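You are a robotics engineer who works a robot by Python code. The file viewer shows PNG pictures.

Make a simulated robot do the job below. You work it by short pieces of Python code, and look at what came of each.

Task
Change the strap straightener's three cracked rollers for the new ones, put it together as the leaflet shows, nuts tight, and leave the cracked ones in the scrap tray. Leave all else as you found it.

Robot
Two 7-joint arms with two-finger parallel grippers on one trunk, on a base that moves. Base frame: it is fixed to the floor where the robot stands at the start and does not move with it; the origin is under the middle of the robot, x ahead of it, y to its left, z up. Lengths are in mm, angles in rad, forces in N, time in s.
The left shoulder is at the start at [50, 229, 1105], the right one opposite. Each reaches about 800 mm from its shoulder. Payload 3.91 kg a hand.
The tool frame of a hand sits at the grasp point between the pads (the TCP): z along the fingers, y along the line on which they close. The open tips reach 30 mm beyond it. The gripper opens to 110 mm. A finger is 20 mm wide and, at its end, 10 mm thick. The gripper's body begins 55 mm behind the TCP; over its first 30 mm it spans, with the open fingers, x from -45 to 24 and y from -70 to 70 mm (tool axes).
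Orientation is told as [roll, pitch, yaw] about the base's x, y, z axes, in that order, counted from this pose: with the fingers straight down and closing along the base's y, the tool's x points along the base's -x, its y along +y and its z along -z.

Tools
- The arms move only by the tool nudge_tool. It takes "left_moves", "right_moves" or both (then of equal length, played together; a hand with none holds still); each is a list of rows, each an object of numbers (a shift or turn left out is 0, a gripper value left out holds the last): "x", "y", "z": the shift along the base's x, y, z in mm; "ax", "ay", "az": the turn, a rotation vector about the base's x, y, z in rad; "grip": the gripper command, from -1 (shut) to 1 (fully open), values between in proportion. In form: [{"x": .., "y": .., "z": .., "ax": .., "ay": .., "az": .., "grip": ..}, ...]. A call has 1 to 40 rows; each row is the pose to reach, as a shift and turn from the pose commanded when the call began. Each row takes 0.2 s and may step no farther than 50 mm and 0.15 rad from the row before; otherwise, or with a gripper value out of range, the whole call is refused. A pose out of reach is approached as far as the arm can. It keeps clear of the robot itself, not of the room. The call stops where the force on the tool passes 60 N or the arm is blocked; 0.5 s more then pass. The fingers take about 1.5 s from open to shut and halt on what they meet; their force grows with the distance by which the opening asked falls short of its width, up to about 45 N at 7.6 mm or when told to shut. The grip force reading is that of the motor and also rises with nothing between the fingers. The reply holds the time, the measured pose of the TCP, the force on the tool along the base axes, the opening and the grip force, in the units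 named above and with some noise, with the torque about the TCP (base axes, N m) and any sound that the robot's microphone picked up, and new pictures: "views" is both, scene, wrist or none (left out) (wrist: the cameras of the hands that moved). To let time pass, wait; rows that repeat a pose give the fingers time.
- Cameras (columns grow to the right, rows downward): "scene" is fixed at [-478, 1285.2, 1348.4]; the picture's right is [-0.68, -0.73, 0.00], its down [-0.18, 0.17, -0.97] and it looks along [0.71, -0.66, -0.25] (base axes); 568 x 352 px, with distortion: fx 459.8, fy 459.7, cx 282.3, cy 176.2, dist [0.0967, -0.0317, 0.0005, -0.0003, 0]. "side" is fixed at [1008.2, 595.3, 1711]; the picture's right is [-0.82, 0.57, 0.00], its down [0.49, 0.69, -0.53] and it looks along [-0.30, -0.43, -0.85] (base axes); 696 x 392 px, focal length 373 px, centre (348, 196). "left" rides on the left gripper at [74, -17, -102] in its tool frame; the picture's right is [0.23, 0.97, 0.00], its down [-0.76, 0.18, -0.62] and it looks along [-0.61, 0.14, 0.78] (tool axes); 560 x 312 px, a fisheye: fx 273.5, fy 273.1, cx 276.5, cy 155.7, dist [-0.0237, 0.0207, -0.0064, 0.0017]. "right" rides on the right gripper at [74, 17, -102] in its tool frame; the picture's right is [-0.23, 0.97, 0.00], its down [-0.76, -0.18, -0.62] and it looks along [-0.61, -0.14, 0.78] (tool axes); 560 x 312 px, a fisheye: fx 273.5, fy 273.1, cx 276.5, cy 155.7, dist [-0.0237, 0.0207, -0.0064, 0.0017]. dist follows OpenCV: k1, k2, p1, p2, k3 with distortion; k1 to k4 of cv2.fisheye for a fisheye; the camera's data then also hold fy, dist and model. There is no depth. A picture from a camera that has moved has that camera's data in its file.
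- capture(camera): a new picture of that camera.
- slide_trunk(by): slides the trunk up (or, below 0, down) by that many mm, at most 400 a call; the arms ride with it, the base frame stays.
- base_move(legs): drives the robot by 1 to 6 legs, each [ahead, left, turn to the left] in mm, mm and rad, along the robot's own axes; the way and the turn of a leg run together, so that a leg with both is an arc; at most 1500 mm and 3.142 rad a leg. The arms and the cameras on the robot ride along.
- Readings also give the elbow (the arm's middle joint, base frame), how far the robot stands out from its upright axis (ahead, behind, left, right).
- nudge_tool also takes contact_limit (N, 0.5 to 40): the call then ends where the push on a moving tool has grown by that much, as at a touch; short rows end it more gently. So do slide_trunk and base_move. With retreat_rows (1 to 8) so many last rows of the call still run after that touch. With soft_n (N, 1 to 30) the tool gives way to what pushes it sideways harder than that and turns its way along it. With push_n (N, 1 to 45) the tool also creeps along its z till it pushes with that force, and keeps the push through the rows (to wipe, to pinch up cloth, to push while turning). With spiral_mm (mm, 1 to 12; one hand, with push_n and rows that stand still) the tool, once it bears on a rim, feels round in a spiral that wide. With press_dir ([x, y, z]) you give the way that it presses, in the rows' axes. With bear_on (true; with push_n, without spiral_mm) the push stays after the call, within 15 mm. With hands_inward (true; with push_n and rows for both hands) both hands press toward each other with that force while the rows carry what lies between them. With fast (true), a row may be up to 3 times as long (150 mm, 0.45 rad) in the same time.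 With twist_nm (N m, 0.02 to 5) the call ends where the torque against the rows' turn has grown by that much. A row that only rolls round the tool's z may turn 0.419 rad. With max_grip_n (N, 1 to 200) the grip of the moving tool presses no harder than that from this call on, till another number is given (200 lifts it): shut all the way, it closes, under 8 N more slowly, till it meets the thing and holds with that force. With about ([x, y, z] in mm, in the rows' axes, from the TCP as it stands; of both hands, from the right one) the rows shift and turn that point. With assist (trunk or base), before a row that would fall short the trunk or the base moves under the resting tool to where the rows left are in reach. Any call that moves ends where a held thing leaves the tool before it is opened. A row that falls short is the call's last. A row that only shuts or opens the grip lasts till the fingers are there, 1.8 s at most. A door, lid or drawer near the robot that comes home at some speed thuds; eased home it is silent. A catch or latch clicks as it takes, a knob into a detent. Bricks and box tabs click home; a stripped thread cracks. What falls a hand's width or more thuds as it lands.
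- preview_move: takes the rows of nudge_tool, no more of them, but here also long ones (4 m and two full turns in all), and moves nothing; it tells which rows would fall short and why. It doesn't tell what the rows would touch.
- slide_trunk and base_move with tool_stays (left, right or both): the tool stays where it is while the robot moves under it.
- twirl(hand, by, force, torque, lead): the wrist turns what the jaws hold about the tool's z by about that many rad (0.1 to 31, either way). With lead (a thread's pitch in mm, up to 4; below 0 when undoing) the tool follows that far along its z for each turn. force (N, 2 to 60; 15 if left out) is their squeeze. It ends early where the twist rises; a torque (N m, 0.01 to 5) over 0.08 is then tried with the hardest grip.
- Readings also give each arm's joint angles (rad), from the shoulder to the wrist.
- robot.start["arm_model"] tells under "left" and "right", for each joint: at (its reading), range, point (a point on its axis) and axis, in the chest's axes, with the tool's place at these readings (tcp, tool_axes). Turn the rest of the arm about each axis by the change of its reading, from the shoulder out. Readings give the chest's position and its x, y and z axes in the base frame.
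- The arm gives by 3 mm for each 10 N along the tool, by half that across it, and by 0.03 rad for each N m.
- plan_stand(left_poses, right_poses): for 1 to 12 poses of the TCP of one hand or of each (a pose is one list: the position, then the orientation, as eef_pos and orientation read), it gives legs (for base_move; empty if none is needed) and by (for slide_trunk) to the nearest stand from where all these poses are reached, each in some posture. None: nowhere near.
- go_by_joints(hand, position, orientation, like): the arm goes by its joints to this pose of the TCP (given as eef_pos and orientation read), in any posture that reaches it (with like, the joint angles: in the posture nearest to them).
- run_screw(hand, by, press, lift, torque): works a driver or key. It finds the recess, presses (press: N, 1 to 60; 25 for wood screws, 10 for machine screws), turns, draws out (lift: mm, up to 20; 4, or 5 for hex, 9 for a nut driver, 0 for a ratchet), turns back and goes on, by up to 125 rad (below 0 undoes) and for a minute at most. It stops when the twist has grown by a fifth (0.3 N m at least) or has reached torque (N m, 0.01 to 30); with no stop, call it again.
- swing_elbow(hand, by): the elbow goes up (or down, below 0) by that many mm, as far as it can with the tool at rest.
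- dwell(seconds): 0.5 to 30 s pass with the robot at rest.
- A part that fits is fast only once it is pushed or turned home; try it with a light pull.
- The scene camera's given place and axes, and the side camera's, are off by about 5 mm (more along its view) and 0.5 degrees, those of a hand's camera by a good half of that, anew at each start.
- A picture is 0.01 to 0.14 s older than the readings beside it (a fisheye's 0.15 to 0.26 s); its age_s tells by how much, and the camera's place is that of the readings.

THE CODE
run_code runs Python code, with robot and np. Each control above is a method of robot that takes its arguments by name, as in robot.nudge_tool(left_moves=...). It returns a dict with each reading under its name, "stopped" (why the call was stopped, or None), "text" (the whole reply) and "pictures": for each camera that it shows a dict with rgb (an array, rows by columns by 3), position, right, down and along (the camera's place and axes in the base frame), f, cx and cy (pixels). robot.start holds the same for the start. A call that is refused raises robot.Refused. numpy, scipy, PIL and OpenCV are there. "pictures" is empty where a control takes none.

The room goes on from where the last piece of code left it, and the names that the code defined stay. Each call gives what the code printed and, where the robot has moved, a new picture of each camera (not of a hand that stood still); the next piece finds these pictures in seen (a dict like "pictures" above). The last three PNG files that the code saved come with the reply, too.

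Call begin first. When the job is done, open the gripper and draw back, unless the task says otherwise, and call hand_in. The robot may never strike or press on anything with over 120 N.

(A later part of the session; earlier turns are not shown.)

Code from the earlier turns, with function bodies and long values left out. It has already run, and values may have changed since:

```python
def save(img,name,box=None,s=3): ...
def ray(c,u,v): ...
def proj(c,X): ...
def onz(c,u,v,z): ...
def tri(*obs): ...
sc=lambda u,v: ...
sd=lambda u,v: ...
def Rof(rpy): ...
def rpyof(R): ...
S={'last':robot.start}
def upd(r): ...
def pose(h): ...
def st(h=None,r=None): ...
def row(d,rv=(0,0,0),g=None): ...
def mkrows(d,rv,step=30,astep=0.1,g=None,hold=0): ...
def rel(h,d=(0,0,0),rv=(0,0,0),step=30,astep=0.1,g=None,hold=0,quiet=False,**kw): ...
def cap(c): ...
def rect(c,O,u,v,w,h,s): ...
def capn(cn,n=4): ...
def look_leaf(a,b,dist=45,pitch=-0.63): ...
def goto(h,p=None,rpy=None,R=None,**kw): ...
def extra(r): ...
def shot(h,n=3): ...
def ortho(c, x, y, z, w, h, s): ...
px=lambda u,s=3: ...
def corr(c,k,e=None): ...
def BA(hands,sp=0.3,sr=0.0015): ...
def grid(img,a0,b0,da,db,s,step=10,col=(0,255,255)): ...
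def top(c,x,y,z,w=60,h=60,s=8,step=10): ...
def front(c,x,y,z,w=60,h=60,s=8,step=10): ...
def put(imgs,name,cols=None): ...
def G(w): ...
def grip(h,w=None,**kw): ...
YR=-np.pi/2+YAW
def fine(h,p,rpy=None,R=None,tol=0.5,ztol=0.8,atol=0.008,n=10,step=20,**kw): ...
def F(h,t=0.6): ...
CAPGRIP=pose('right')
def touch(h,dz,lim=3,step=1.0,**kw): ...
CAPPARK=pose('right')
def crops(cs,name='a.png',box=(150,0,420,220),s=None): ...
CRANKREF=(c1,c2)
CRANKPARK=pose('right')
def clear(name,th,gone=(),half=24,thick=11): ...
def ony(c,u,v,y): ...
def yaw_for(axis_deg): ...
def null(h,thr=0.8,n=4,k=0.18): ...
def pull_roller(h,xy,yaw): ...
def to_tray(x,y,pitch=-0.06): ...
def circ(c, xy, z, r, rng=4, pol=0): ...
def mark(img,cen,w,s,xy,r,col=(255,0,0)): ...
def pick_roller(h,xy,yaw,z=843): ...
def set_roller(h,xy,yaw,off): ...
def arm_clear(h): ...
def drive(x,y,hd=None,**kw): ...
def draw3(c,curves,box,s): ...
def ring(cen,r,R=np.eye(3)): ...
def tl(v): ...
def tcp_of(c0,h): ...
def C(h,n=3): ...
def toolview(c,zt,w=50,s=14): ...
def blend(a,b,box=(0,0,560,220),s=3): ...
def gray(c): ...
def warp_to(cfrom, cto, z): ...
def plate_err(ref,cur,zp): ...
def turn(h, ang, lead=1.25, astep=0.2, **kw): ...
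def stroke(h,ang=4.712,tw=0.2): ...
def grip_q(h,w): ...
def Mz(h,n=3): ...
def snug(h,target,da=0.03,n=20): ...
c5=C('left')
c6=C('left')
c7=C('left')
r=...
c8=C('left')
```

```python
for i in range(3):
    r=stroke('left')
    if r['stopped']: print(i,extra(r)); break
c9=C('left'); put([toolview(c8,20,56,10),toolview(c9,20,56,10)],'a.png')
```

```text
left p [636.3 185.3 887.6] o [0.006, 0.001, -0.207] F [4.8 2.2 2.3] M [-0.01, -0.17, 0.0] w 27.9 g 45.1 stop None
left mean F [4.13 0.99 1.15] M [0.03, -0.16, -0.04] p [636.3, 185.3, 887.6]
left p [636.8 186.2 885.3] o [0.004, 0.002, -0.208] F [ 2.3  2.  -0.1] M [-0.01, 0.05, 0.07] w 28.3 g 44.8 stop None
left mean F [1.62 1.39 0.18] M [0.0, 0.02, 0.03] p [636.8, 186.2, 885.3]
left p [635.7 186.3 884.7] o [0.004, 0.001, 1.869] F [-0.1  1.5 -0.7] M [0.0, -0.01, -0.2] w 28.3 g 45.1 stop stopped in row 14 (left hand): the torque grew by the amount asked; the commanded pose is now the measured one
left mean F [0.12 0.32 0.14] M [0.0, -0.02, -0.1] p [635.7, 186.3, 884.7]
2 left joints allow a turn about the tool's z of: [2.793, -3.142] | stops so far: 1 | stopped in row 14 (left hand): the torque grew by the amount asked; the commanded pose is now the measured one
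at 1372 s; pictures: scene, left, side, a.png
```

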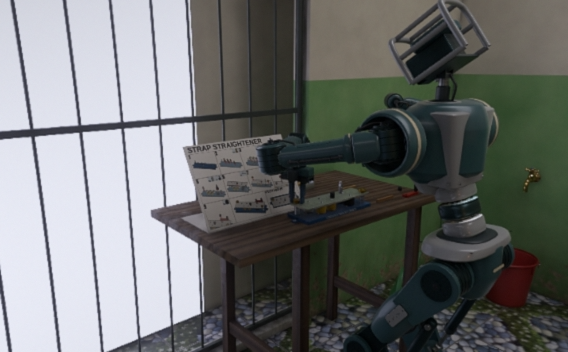

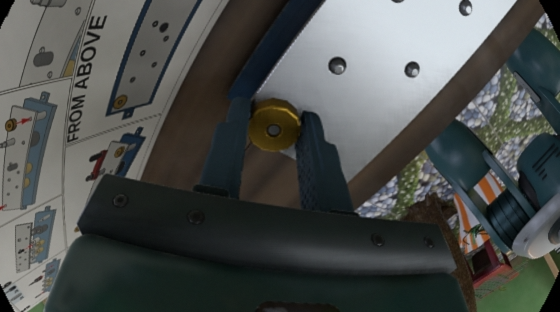

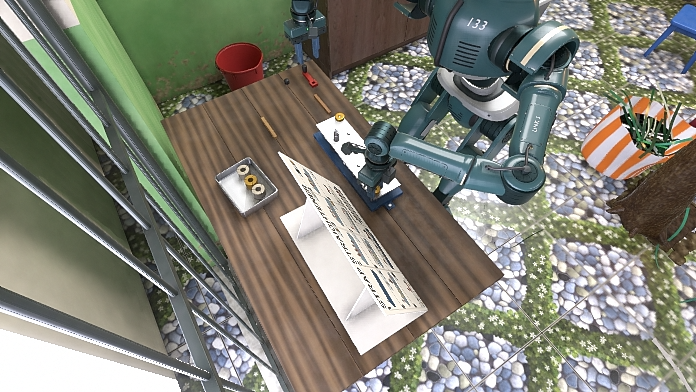

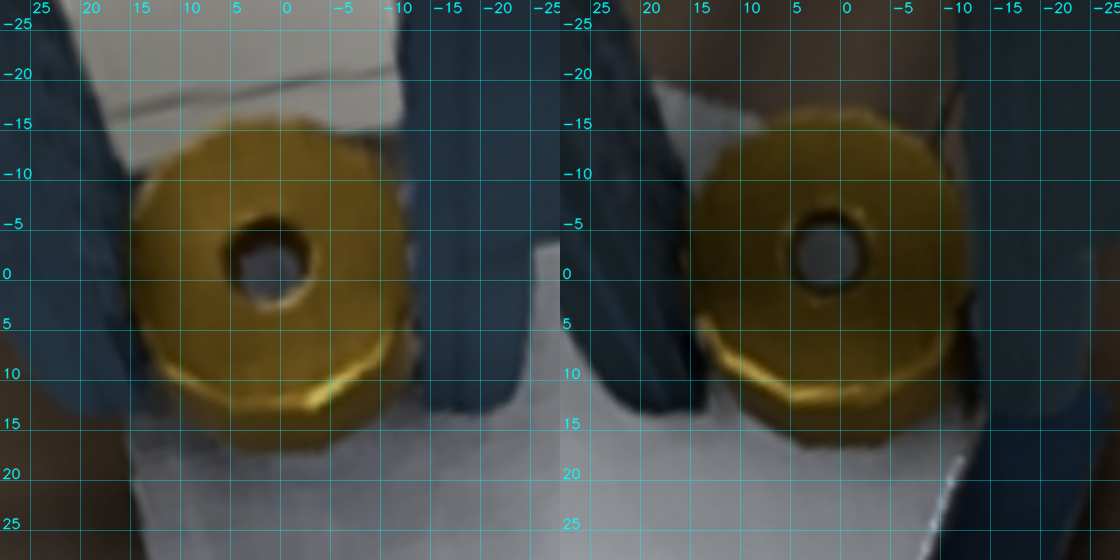

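```python
grip_q('left',38); rel('left',(0,0,2),hold=1,quiet=True); grip_q('left',None); F('left')
snug('left',0.35,da=0.06,n=36)
st('left'); print(extra(S['last']))
```

```text
left mean F [0.52 0.16 0.19] M [-0.02, -0.06, -0.02] p [635.0, 186.5, 886.2]
-0.06 yaw -0.06 Mz 0.1 w 28.0 F [2.07, 1.86, -0.02] 
-0.12 yaw -0.121 Mz 0.1 w 28.0 F [0.18, 0.11, 0.15] 
-0.18 yaw -0.179 Mz 0.103 w 28.0 F [0.21, 0.13, 0.04] 
-0.24 yaw -0.241 Mz 0.093 w 28.0 F [-0.3, 0.08, 0.15] 
-0.3 yaw -0.301 Mz 0.09 w 28.0 F [-0.39, -0.27, -0.37] 
-0.36 yaw -0.361 Mz 0.097 w 28.0 F [-0.75, -0.1, -3.54] 
-0.42 yaw -0.421 Mz 0.11 w 28.0 F [-0.61, 0.11, 0.06] 
-0.48 yaw -0.476 Mz 0.123 w 28.0 F [-0.28, 0.14, -0.01] 
-0.54 yaw -0.54 Mz 0.12 w 28.0 F [-0.22, -0.37, 0.0] 
-0.6 yaw -0.598 Mz 0.127 w 28.0 F [-0.25, -0.17, 0.28] 
-0.66 yaw -0.66 Mz 0.14 w 28.0 F [1.99, 1.83, -0.13] 
-0.72 yaw -0.72 Mz 0.117 w 28.0 F [-0.58, -0.11, -0.01] 
-0.78 yaw -0.78 Mz 0.137 w 28.0 F [1.54, -2.3, -0.2] 
-0.84 yaw -0.84 Mz 0.117 w 28.0 F [-0.39, -0.45, 0.04] 
-0.9 yaw -0.9 Mz 0.123 w 28.0 F [-1.02, -0.28, 0.28] 
-0.96 yaw -0.958 Mz 0.157 w 28.0 F [1.95, -2.36, -0.02] 
-1.02 yaw -1.015 Mz 0.153 w 28.0 F [2.3, -2.91, -2.07] 
-1.08 yaw -1.077 Mz 0.18 w 28.0 F [1.37, -2.4, -0.08] 
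-1.14 yaw -1.138 Mz 0.16 w 28.0 F [1.9, -1.84, -0.52] 
-1.2 yaw -1.199 Mz 0.183 w 28.0 F [1.57, -2.0, 0.39] 
-1.26 yaw -1.256 Mz 0.19 w 28.0 F [1.77, -2.14, 0.08] 
-1.32 yaw -1.318 Mz 0.193 w 28.1 F [1.86, -2.12, -0.11] 
-1.38 yaw -1.372 Mz 0.177 w 28.1 F [2.15, -2.29, 0.18] 
-1.44 yaw -1.439 Mz 0.163 w 28.1 F [2.12, -1.81, -0.08] 
-1.5 yaw -1.496 Mz 0.183 w 28.1 F [2.51, -2.21, 0.46] 
-1.56 yaw -1.559 Mz 0.22 w 28.1 F [2.52, -2.23, 0.08] 
-1.62 yaw -1.614 Mz 0.183 w 28.1 F [2.65, -2.69, -0.28] 
-1.68 yaw -1.671 Mz 0.363 w 28.1 F [1.59, -1.96, 0.2] 
left p [635.5 186.6 887.3] o [0.001, -0.002, 0.206] F [ 2.2 -2.2  0.2] M [-0.12, -0.15, 0.35] w 28.1 g 45.2 stop None
stops so far: 1
at 1432 s; pictures: scene, left, side
```

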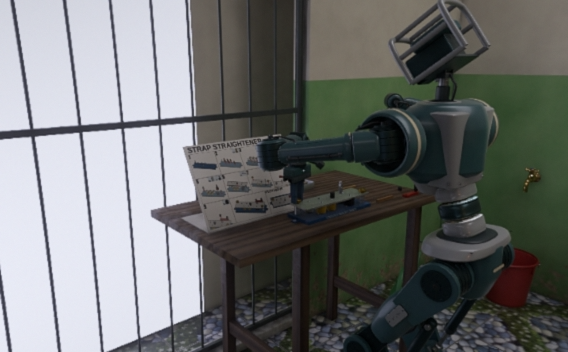

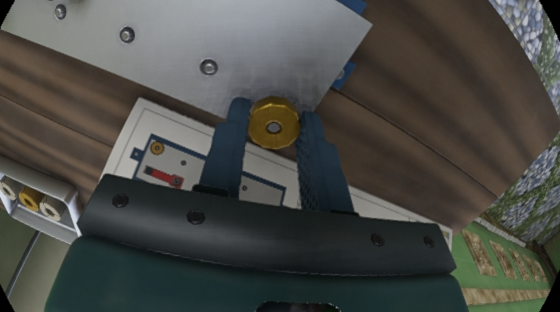

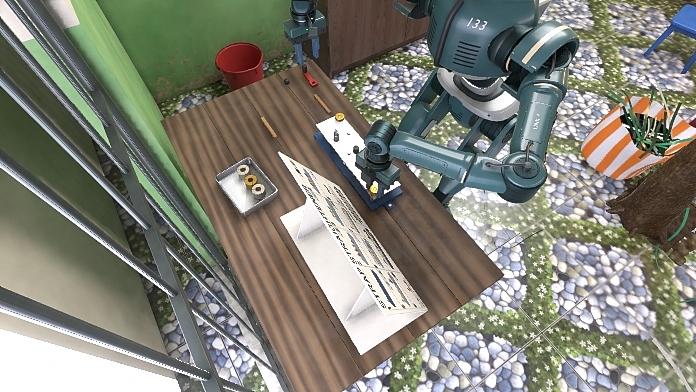

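```python
snug('left',0.55,da=0.015,n=8)
st('left')
```

```text
-0.015 yaw -0.007 Mz 0.583 w 28.2 F [2.19, -3.09, -0.28] 
left p [635.4 186.6 887.3] o [0.0, -0.002, 0.199] F [ 0.2 -2.8 -0.6] M [-0.04, -0.03, 0.6] w 28.2 g 44.9 stop None
at 1434 s; pictures: scene, side
```

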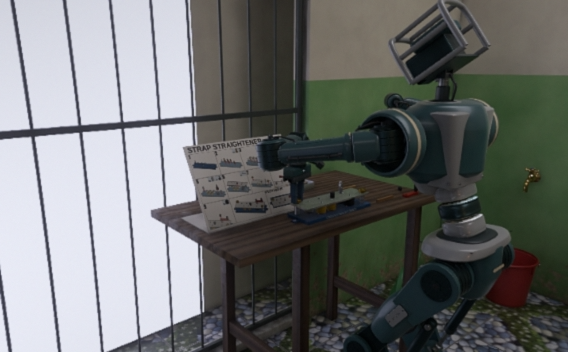

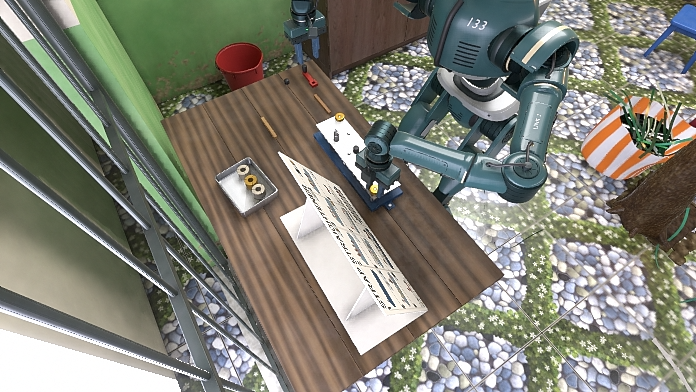

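```python
grip('left',42); rel('left',(0,0,50),step=15,hold=1)
cL=C('left'); save(cL,'a.png',(0,0,560,312),2)
rel('left',(-40,0,50),step=25,hold=1)
goto('left',(590,330,1000),step=30)
print(S['last']['left_joints'] if 'left_joints' in S['last'] else [k for k in S['last']])
print(CRANKPARK,CAPPARK,CAPGRIP)
```

```text
left p [634.7 187.3 887.3] o [-0.001, -0.001, 0.182] F [0.1 0.5 0.3] M [0.0, -0.01, 0.0] w 42.5 g 0.0 stop None
left p [636.1 185.7 937.2] o [-0.002, -0.001, 0.182] F [ 0.  -0.1  0.1] M [0.02, -0.02, 0.02] w 42.5 g 0.1 stop None
left p [595.4 186.3 987.4] o [0.005, -0.001, 0.179] F [-0.1 -0.3  0.4] M [-0.01, -0.01, 0.02] w 42.5 g 0.0 stop None
left p [590.3 329.6 998.2] o [0.003, -0.001, 0.179] F [-0.1 -0.4  0.8] M [0.0, -0.03, 0.01] w 42.5 g 0.1 stop None
['stopped', 'text', 'time', 'left_eef_pos', 'left_orientation', 'left_ft_force', 'left_moment', 'left_gripper_width', 'left_grasp_force', 'left_joint angles', 'left_elbow', 'right_eef_pos', 'right_orientation', 'right_ft_force', 'right_moment', 'right_gripper_width', 'right_grasp_force', 'right_joint angles', 'right_elbow', "left joints allow a turn about the tool's z of", 'trunk travel left (down, up)', 'robot x, y, heading', 'stands out', 'chest position', 'chest axes', 'stops so far', 'pictures']
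(array([ 517.2, -324.1,  833. ]), array([[ 0.05,  1.  , -0.  ],
       [ 1.  , -0.05, -0.  ],
       [-0.  , -0.  , -1.  ]])) (array([ 590.7, -385.5,  832.6]), array([[ 0.05,  1.  , -0.  ],
       [ 1.  , -0.05,  0.  ],
       [ 0.  , -0.  , -1.  ]])) (array([618.6, -28.4, 922.7]), array([[ 0.05,  1.  ,  0.  ],
       [ 1.  , -0.05, -0.  ],
       [-0.  ,  0.  , -1.  ]]))
at 1440 s; pictures: scene, left, side, a.png
```

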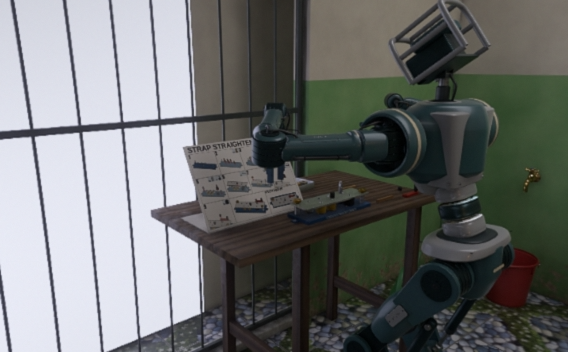

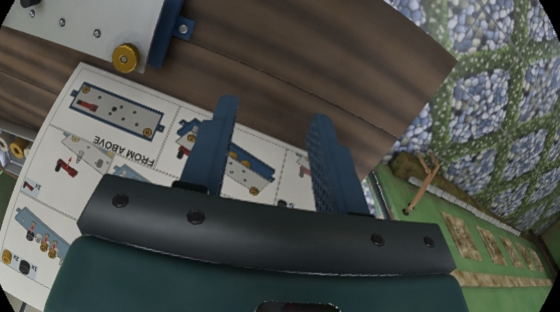

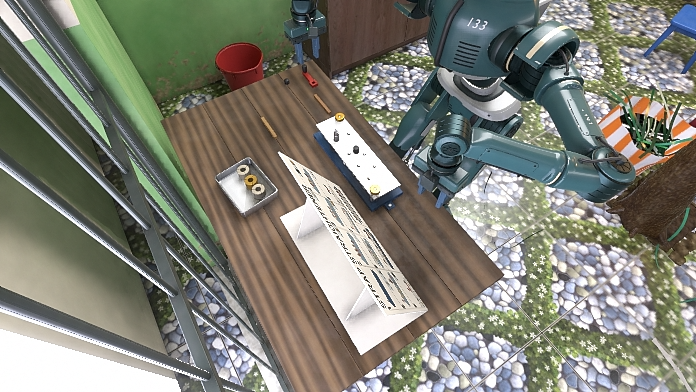

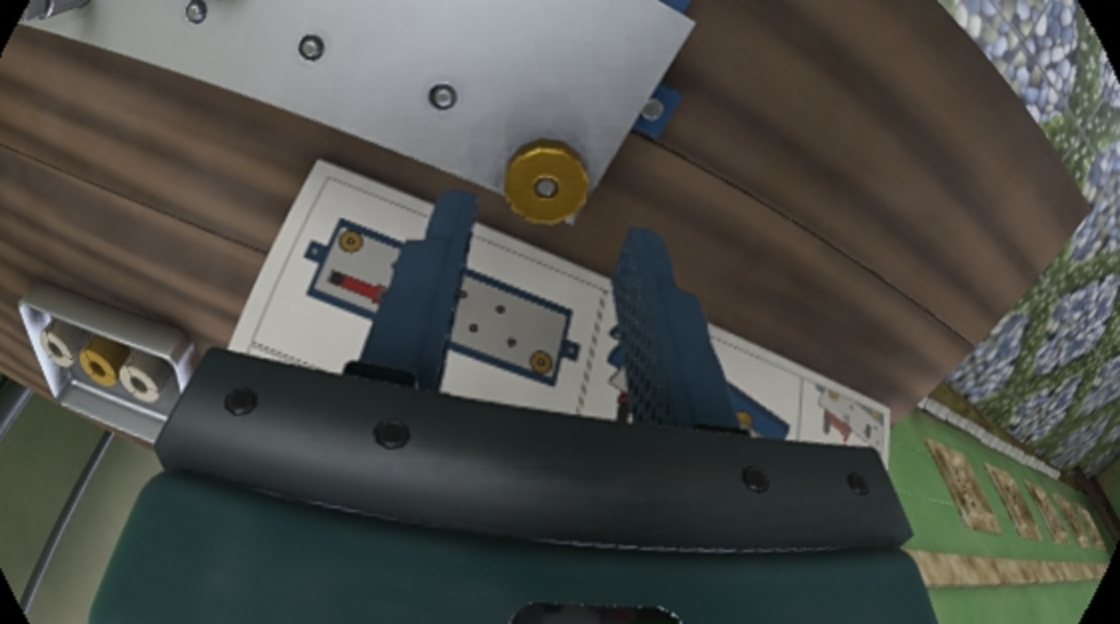

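```python
print(S['last']['robot x, y, heading'])
goto('right',(618.2,-28,1000),rpy=(0,0,YR),step=30)
fine('right',(618.2,-28,940.5),rpy=(0,0,YR))
s1=C('right',4); print(s1['tcp'][0]); print(type(CRANKREF[0]), CRANKREF[0].get('tcp'))
put([top(s1,618,-28,900,50,50,11,5),top(s1,618,-28,890,50,50,11,5)],'a.png')
put([toolview(CRANKREF[0],20,56,10),toolview(CRANKREF[1],20,56,10)],'b.png') if 'tcp' in CRANKREF[0] else None
crops([CRANKREF[0],CRANKREF[1],s1],'c.png',(200,40,380,240))
```

```text
[170.7, 43.0, -0.005]
right p [ 618.4  -27.6 1001.4] o [0.002, -0.001, -1.613] F [-1.4  0.6 -1.1] M [0.0, 0.04, -0.03] w 42.6 g 0.0 stop None
right p [618.1 -27.6 940. ] o [0.002, 0.0, -1.615] F [ 0.1 -0.3 -0.2] M [-0.03, 0.04, -0.02] w 42.6 g 0.2 stop None
[618.03 -25.2  939.62]
<class 'dict'> (array([619.1, -27.5, 910.8]), array([[ 0.04,  1.  ,  0.  ],
       [ 1.  , -0.04, -0.  ],
       [-0.  ,  0.  , -1.  ]]))
at 1447 s; pictures: scene, right, side, a.png, b.png, c.png
```

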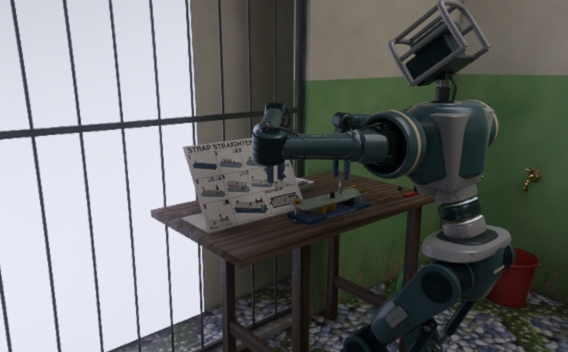

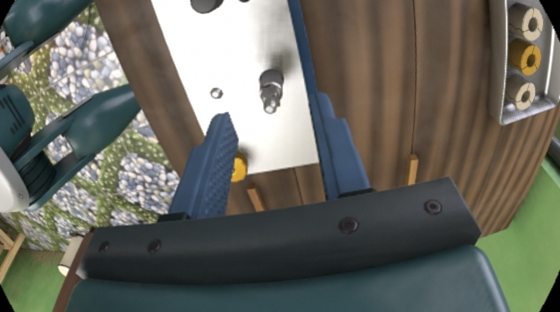

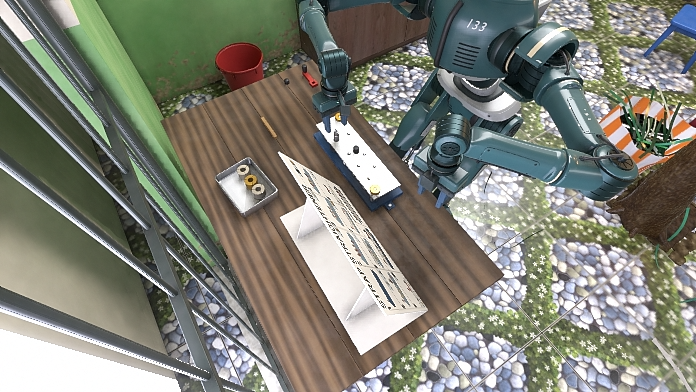

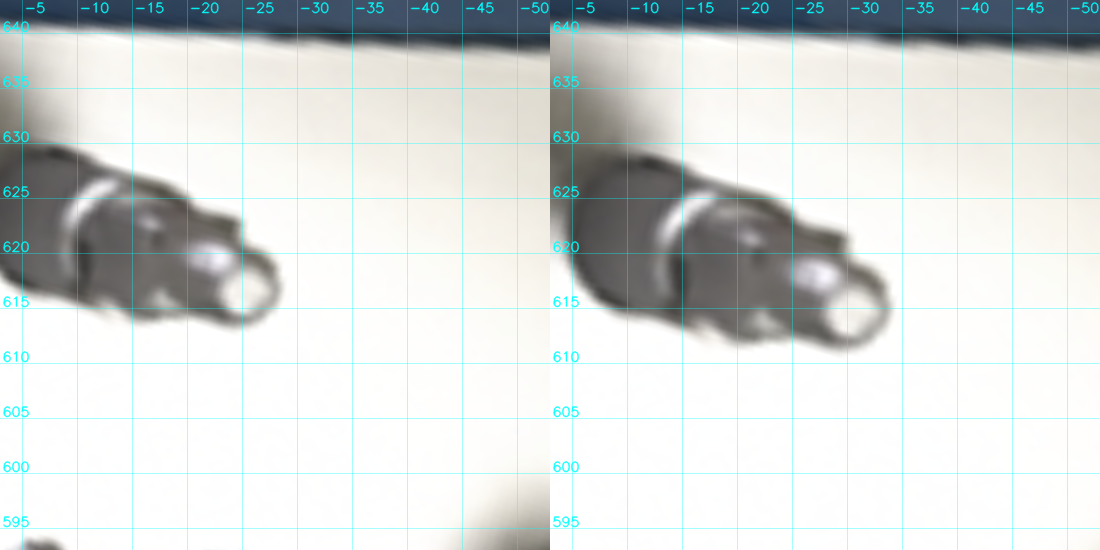

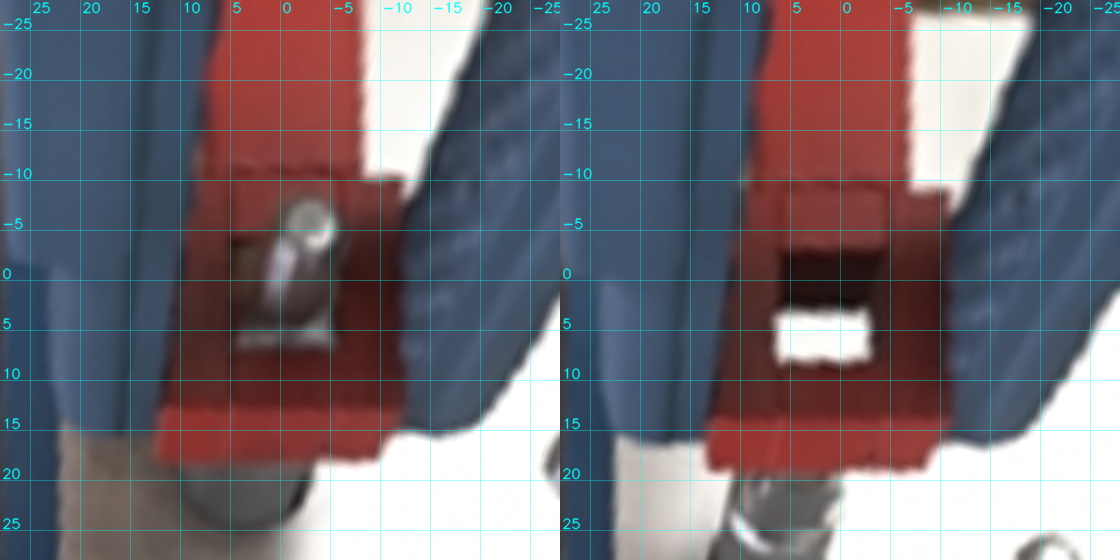

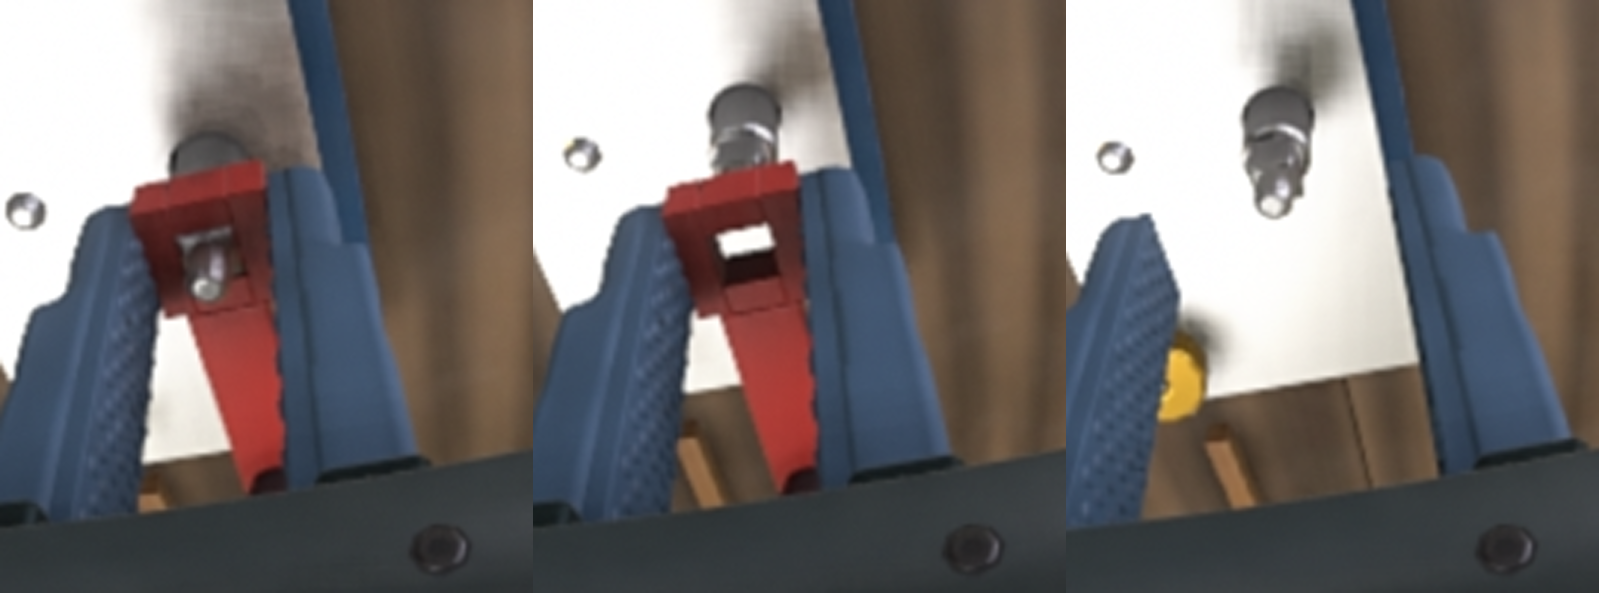

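```python
fine('right',(618.6,-27.8,911),rpy=(0,0,YR),contact_limit=4)
s2=C('right',5); print(s2['tcp'][0])
put([top(s2,618,-26,900,36,36,15,5),top(s2,618,-26,890,36,36,15,5)],'a.png')
crops([CRANKREF[0],s2],'c.png',(230,70,320,170))
```

```text
right p [618.2 -27.5 910.2] o [-0.002, 0.0, -1.614] F [ 1.3  0.3 -0.1] M [0.02, 0.0, 0.01] w 42.6 g 0.0 stop None
[619.58 -27.4  910.26]
at 1451 s; pictures: scene, right, side, a.png, c.png
```

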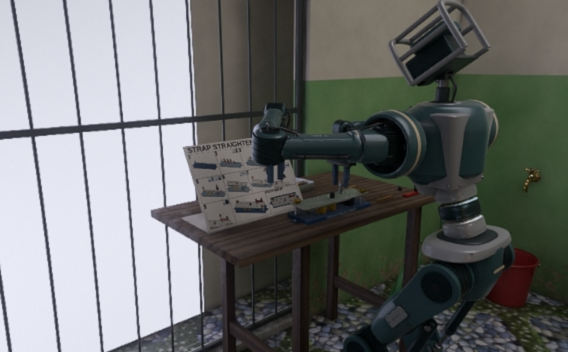

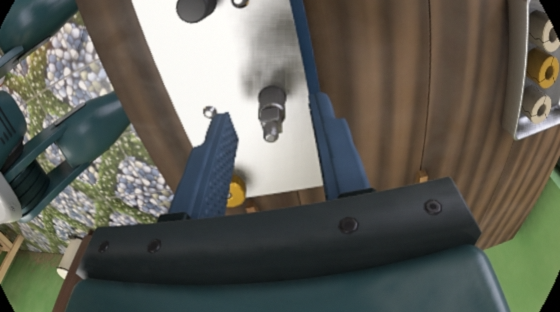

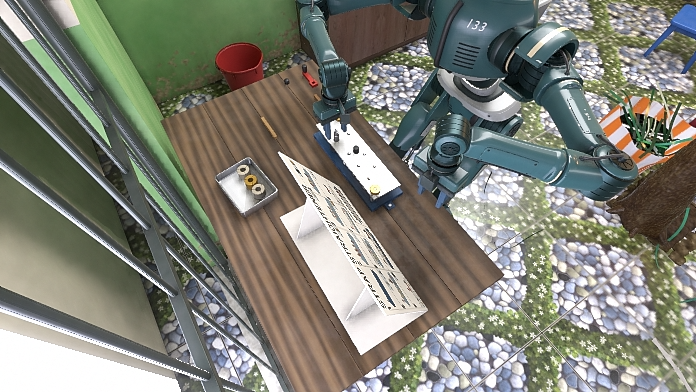

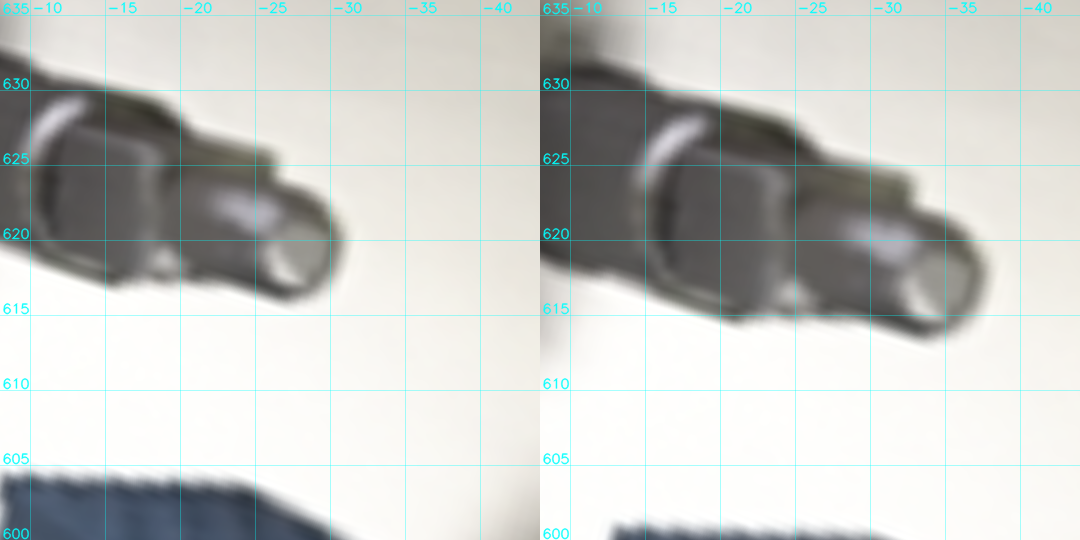

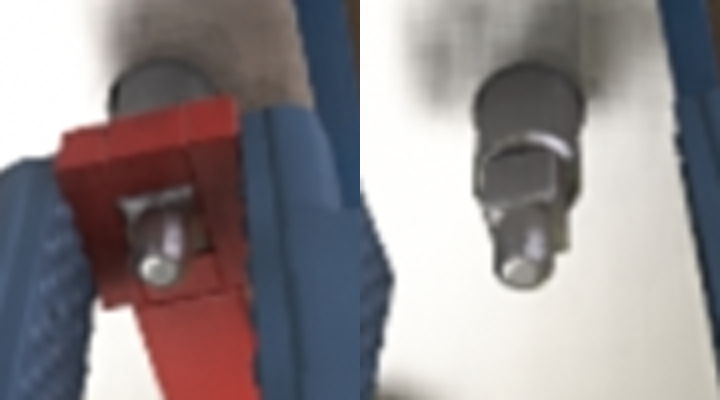

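```python
rel('right',(0,0,70),step=20,quiet=True)
goto('right',(517.2,-324.1,980),R=CRANKPARK[1],step=30)
fine('right',(517.2,-324.1,870),R=CRANKPARK[1])
k1=C('right',4); print(k1['tcp'][0])
put([top(k1,517,-340,812,70,70,8,5),toolview(k1,58,56,10)],'a.png')
```

```text
right p [ 517.2 -323.9  981.3] o [-0.002, -0.001, -1.63] F [-0.1 -0.5  0.6] M [0.01, 0.0, -0.01] w 42.6 g 0.0 stop None
right p [ 518.7 -323.3  869.6] o [-0.002, -0.003, -1.625] F [ 0.3 -0.4 -0.5] M [0.0, 0.0, 0.0] w 42.6 g 0.1 stop None
OFF 1.7 right joints allow a turn about the tool's z of: [3.84, -2.094] | stops so far: 1
[ 517.83 -320.77  868.93]
at 1461 s; pictures: scene, right, side, a.png
```

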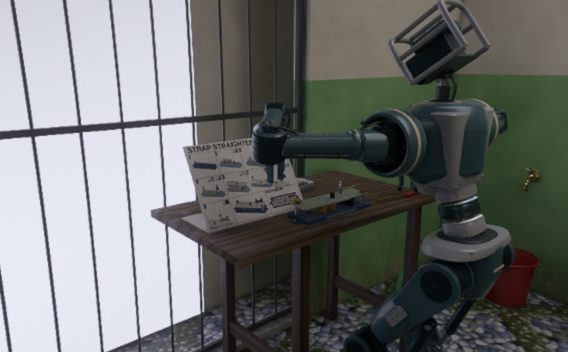

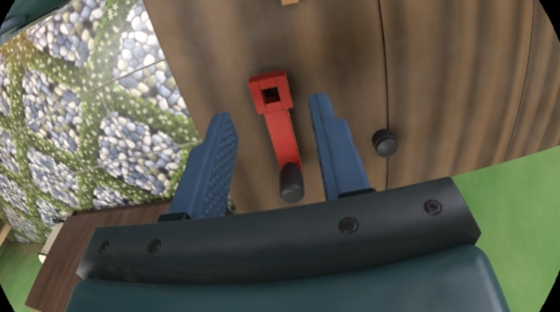

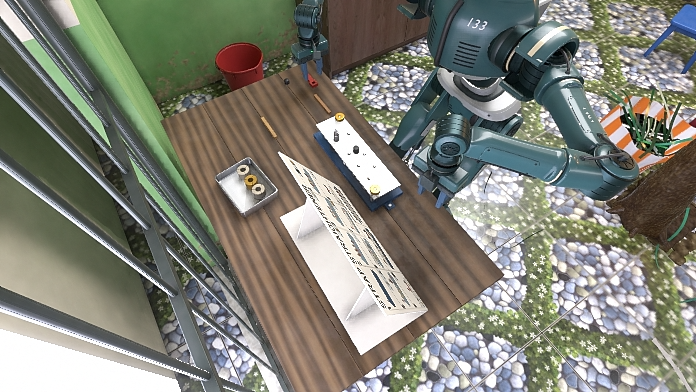

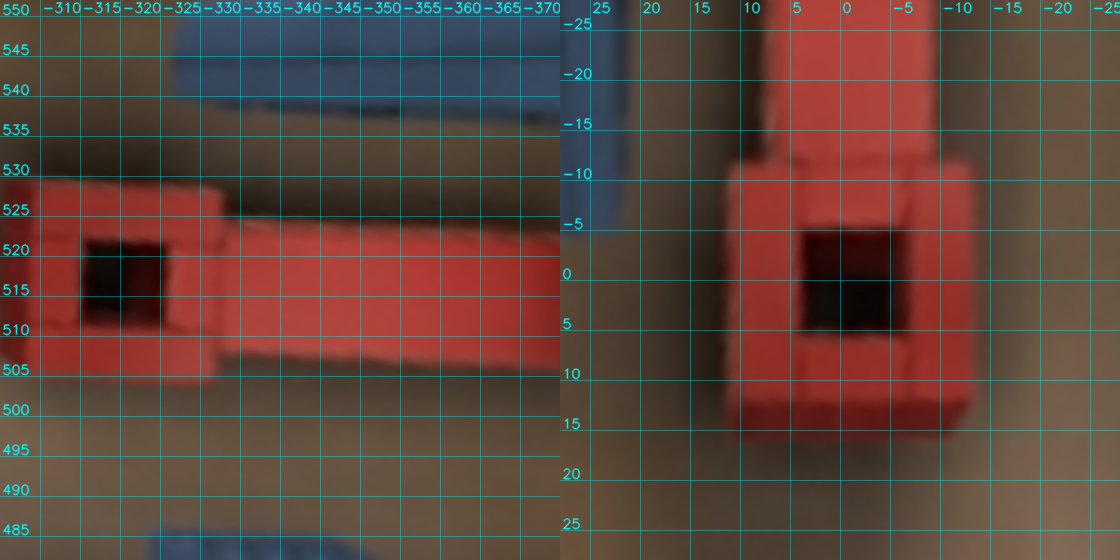

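```python
rel('right',(-1.0,0.0,833-869.3),step=6,hold=1,contact_limit=4)
k2=C('right',3); print(k2['tcp'][0])
put([toolview(k2,21,56,10),toolview(CRANKREF[0],20,56,10)],'a.png')
```

```text
right p [ 518.  -324.1  833. ] o [-0.002, -0.003, -1.625] F [-0.3  0.   0. ] M [0.01, -0.01, 0.0] w 42.6 g 0.1 stop None
[ 517.39 -321.79  832.32]
at 1463 s; pictures: scene, right, side, a.png
```

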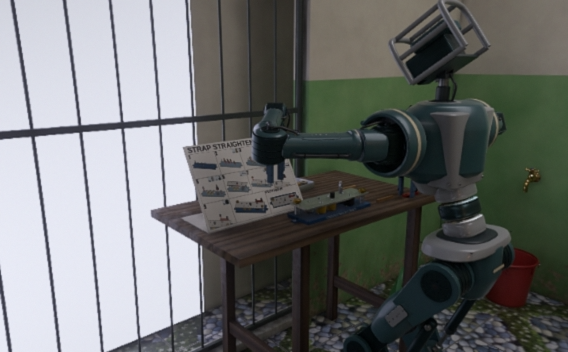

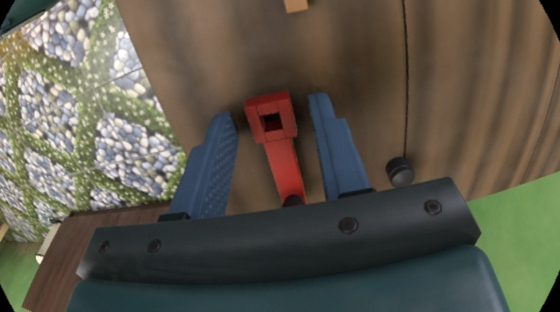

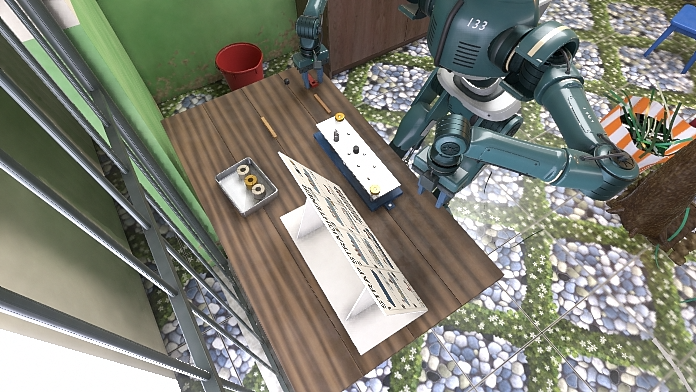

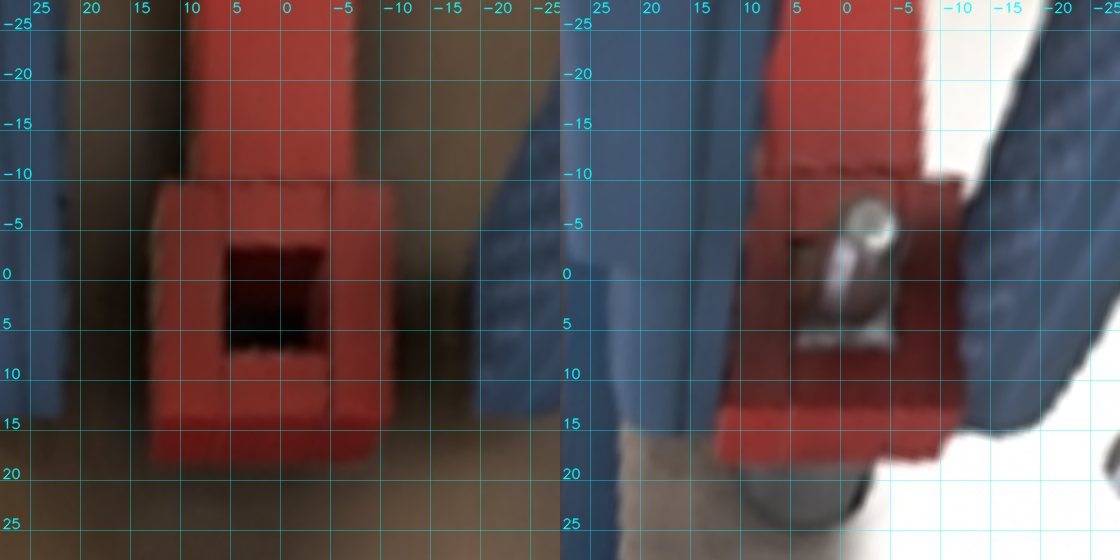

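```python
grip('right',None,max_grip_n=200); F('right')
rel('right',(0,0,25),step=5,hold=2)
k3=C('right',4)
crops([CRANKREF[1],k3],'c.png',(225,70,335,215))
put([toolview(k3,21,56,10)],'a.png')
```

```text
right p [ 517.8 -323.2  834. ] o [-0.002, -0.003, -1.623] F [-0.4  1.  -0.5] M [0.06, 0.0, -0.01] w 22.6 g 45.0 stop None
right mean F [ 0.5  -0.07 -0.22] M [-0.03, 0.04, 0.01] p [517.8, -323.2, 834.0]
right p [ 518.  -322.4  858.1] o [-0.002, -0.001, -1.623] F [-0.1 -0.5  0.3] M [0.03, 0.02, 0.02] w 22.6 g 45.2 stop None
at 1466 s; pictures: scene, right, side, c.png, a.png
```

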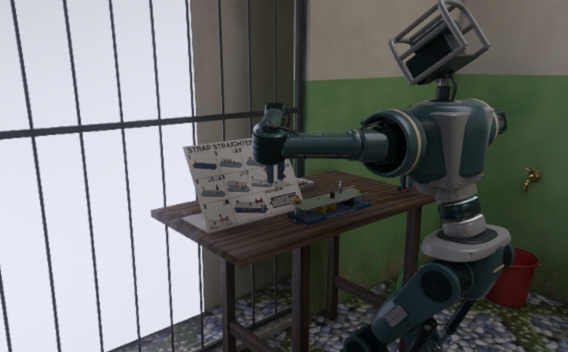

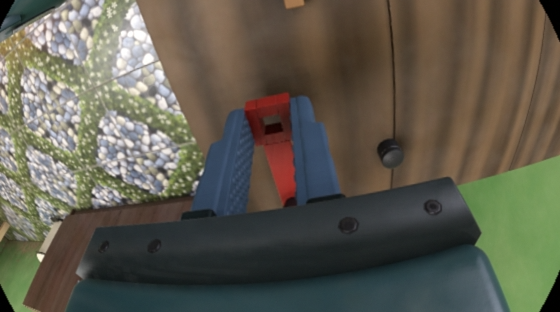

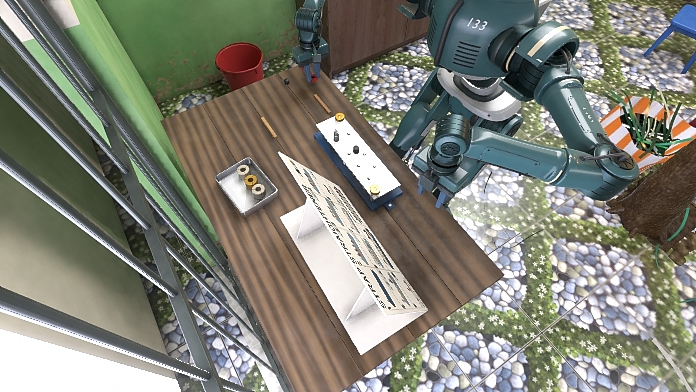

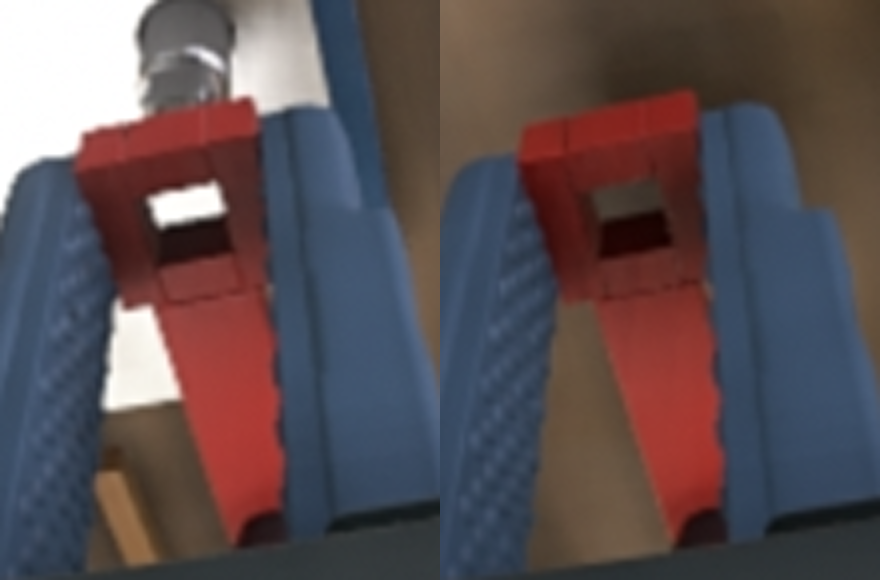

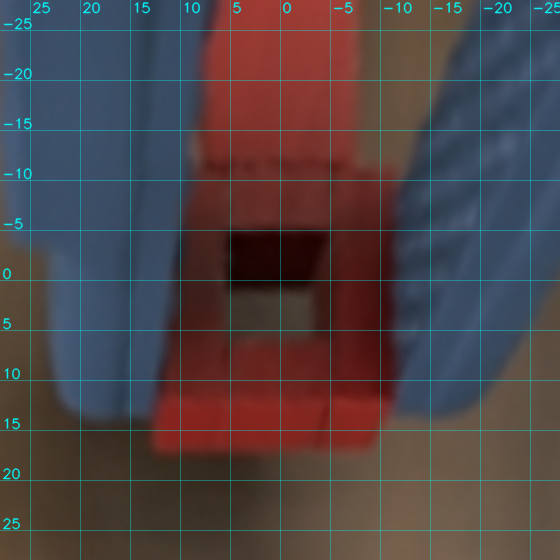

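```python
goto('right',(None,None,975),step=25)
goto('right',(618.2,-28,975),rpy=(0,0,YR),step=25)
fine('right',(618.2,-28,940.5),rpy=(0,0,YR),contact_limit=3)
k4=C('right',4); print(k4['tcp'][0])
crops([CRANKREF[1],k4,s1],'c.png',(235,50,315,150))
put([toolview(k4,21,56,10),top(k4,618,-20,878,56,56,10,5)],'a.png')
```

```text
right p [ 516.9 -323.   976.6] o [-0.002, -0.001, -1.623] F [ 0.3  0.4 -0.7] M [0.0, -0.01, 0.0] w 22.6 g 44.7 stop None
right p [616.9 -27.2 973.2] o [0.01, -0.002, -1.622] F [ 0.4  1.2 -0.9] M [0.01, -0.04, 0.0] w 22.6 g 45.2 stop None
right p [618.3 -28.3 940.5] o [0.002, 0.002, -1.618] F [-0.4  0.8 -0.8] M [0.01, -0.02, -0.02] w 22.6 g 45.4 stop None
[618.98 -26.65 939.43]
at 1477 s; pictures: scene, right, side, c.png, a.png
```

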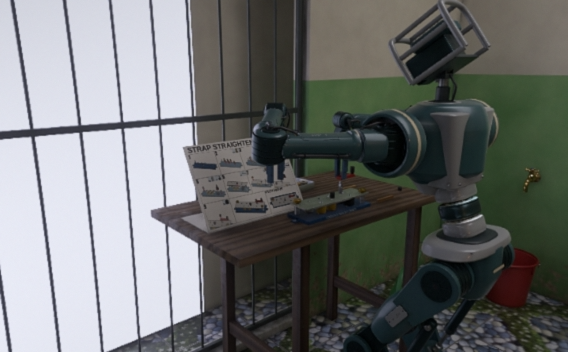

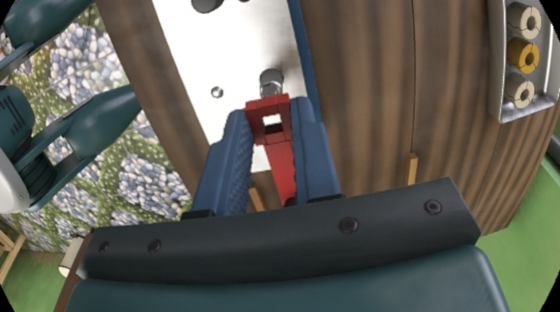

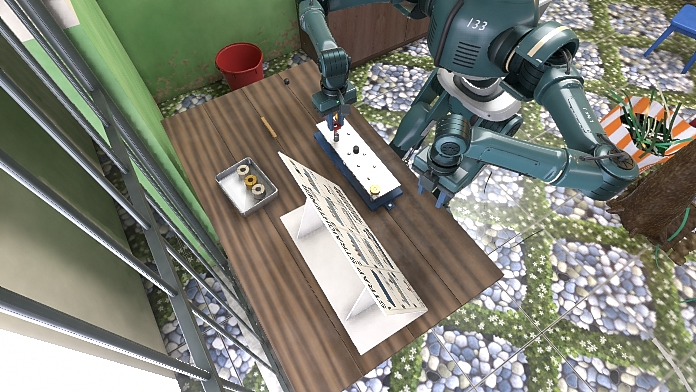

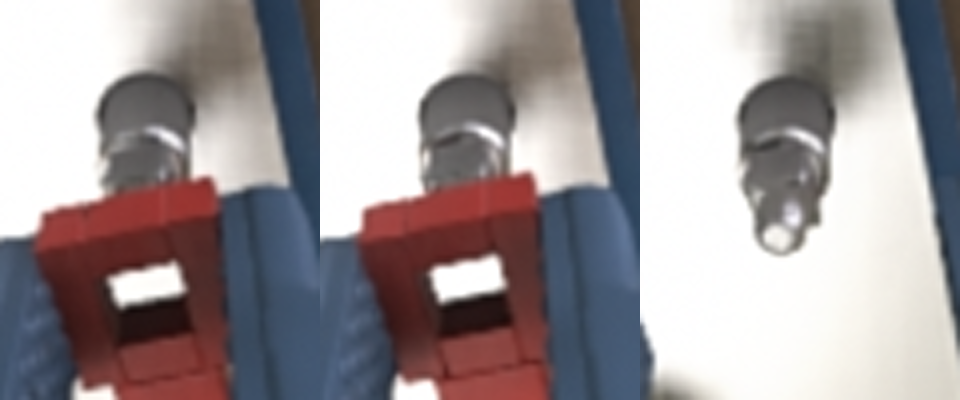

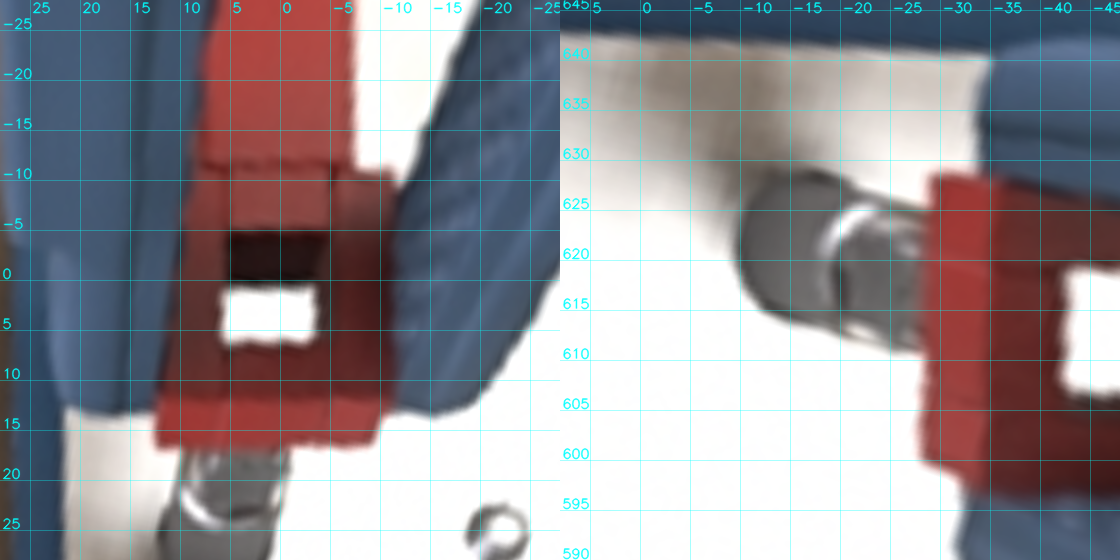

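```python
touch('right',32,3); F('right')
k5=C('right',4); print(k5['tcp'][0])
crops([CRANKREF[0],k5],'c.png',(230,70,320,170))
```

```text
right p [618.6 -27.8 923.2] o [0.002, 0.002, -1.618] F [ 0.2  0.8 -0.8] M [0.03, 0.01, 0.0] w 22.6 g 45.2 stop stopped in row 22 (right hand): the force on the tool changed by as much as was asked; the commanded pose now lies on the row's line, as far along as the tool got
right mean F [ 0.14 -0.16 -0.37] M [0.01, 0.01, 0.0] p [618.7, -27.8, 923.2]
[619.42 -26.66 921.82]
at 1483 s; pictures: scene, right, side, c.png
```

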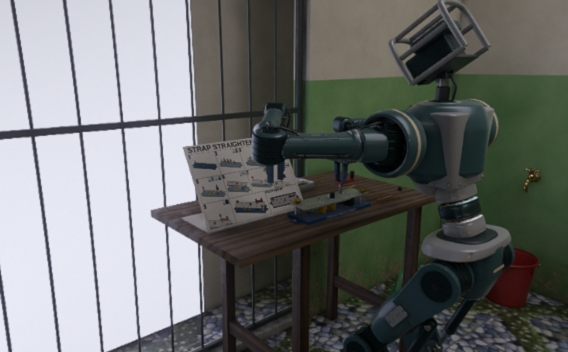

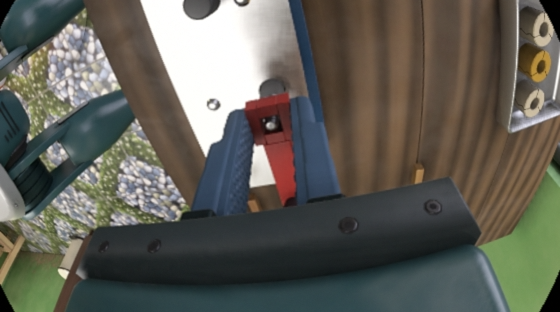

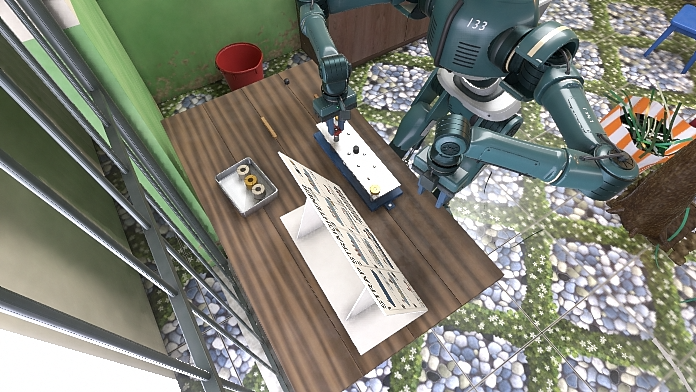

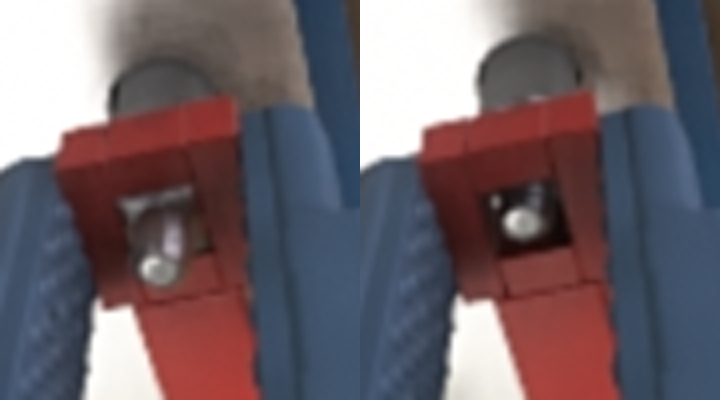

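```python
r=upd(robot.nudge_tool(right_moves=[row((0,0,0))]*5,push_n=4,spiral_mm=1.5)); st('right'); print(extra(r)); F('right')
k6=C('right',4); print(k6['tcp'][0])
crops([CRANKREF[0],k6],'c.png',(225,70,335,215))
```

```text
right p [618.3 -26.7 912.7] o [0.006, -0.001, -1.626] F [ 0.5 -1.4  3.7] M [-0.02, 0.03, 0.01] w 22.6 g 44.8 stop None
right joints allow a turn about the tool's z of: [3.316, -2.618] | the right tool went since the first touch: [-0.8, 0.8, 0.1] | stops so far: 1
right mean F [ 0.27 -1.06  3.3 ] M [-0.06, 0.0, 0.04] p [618.2, -26.7, 912.7]
[618.63 -24.38 911.9 ]
at 1501 s; pictures: scene, right, side, c.png
```

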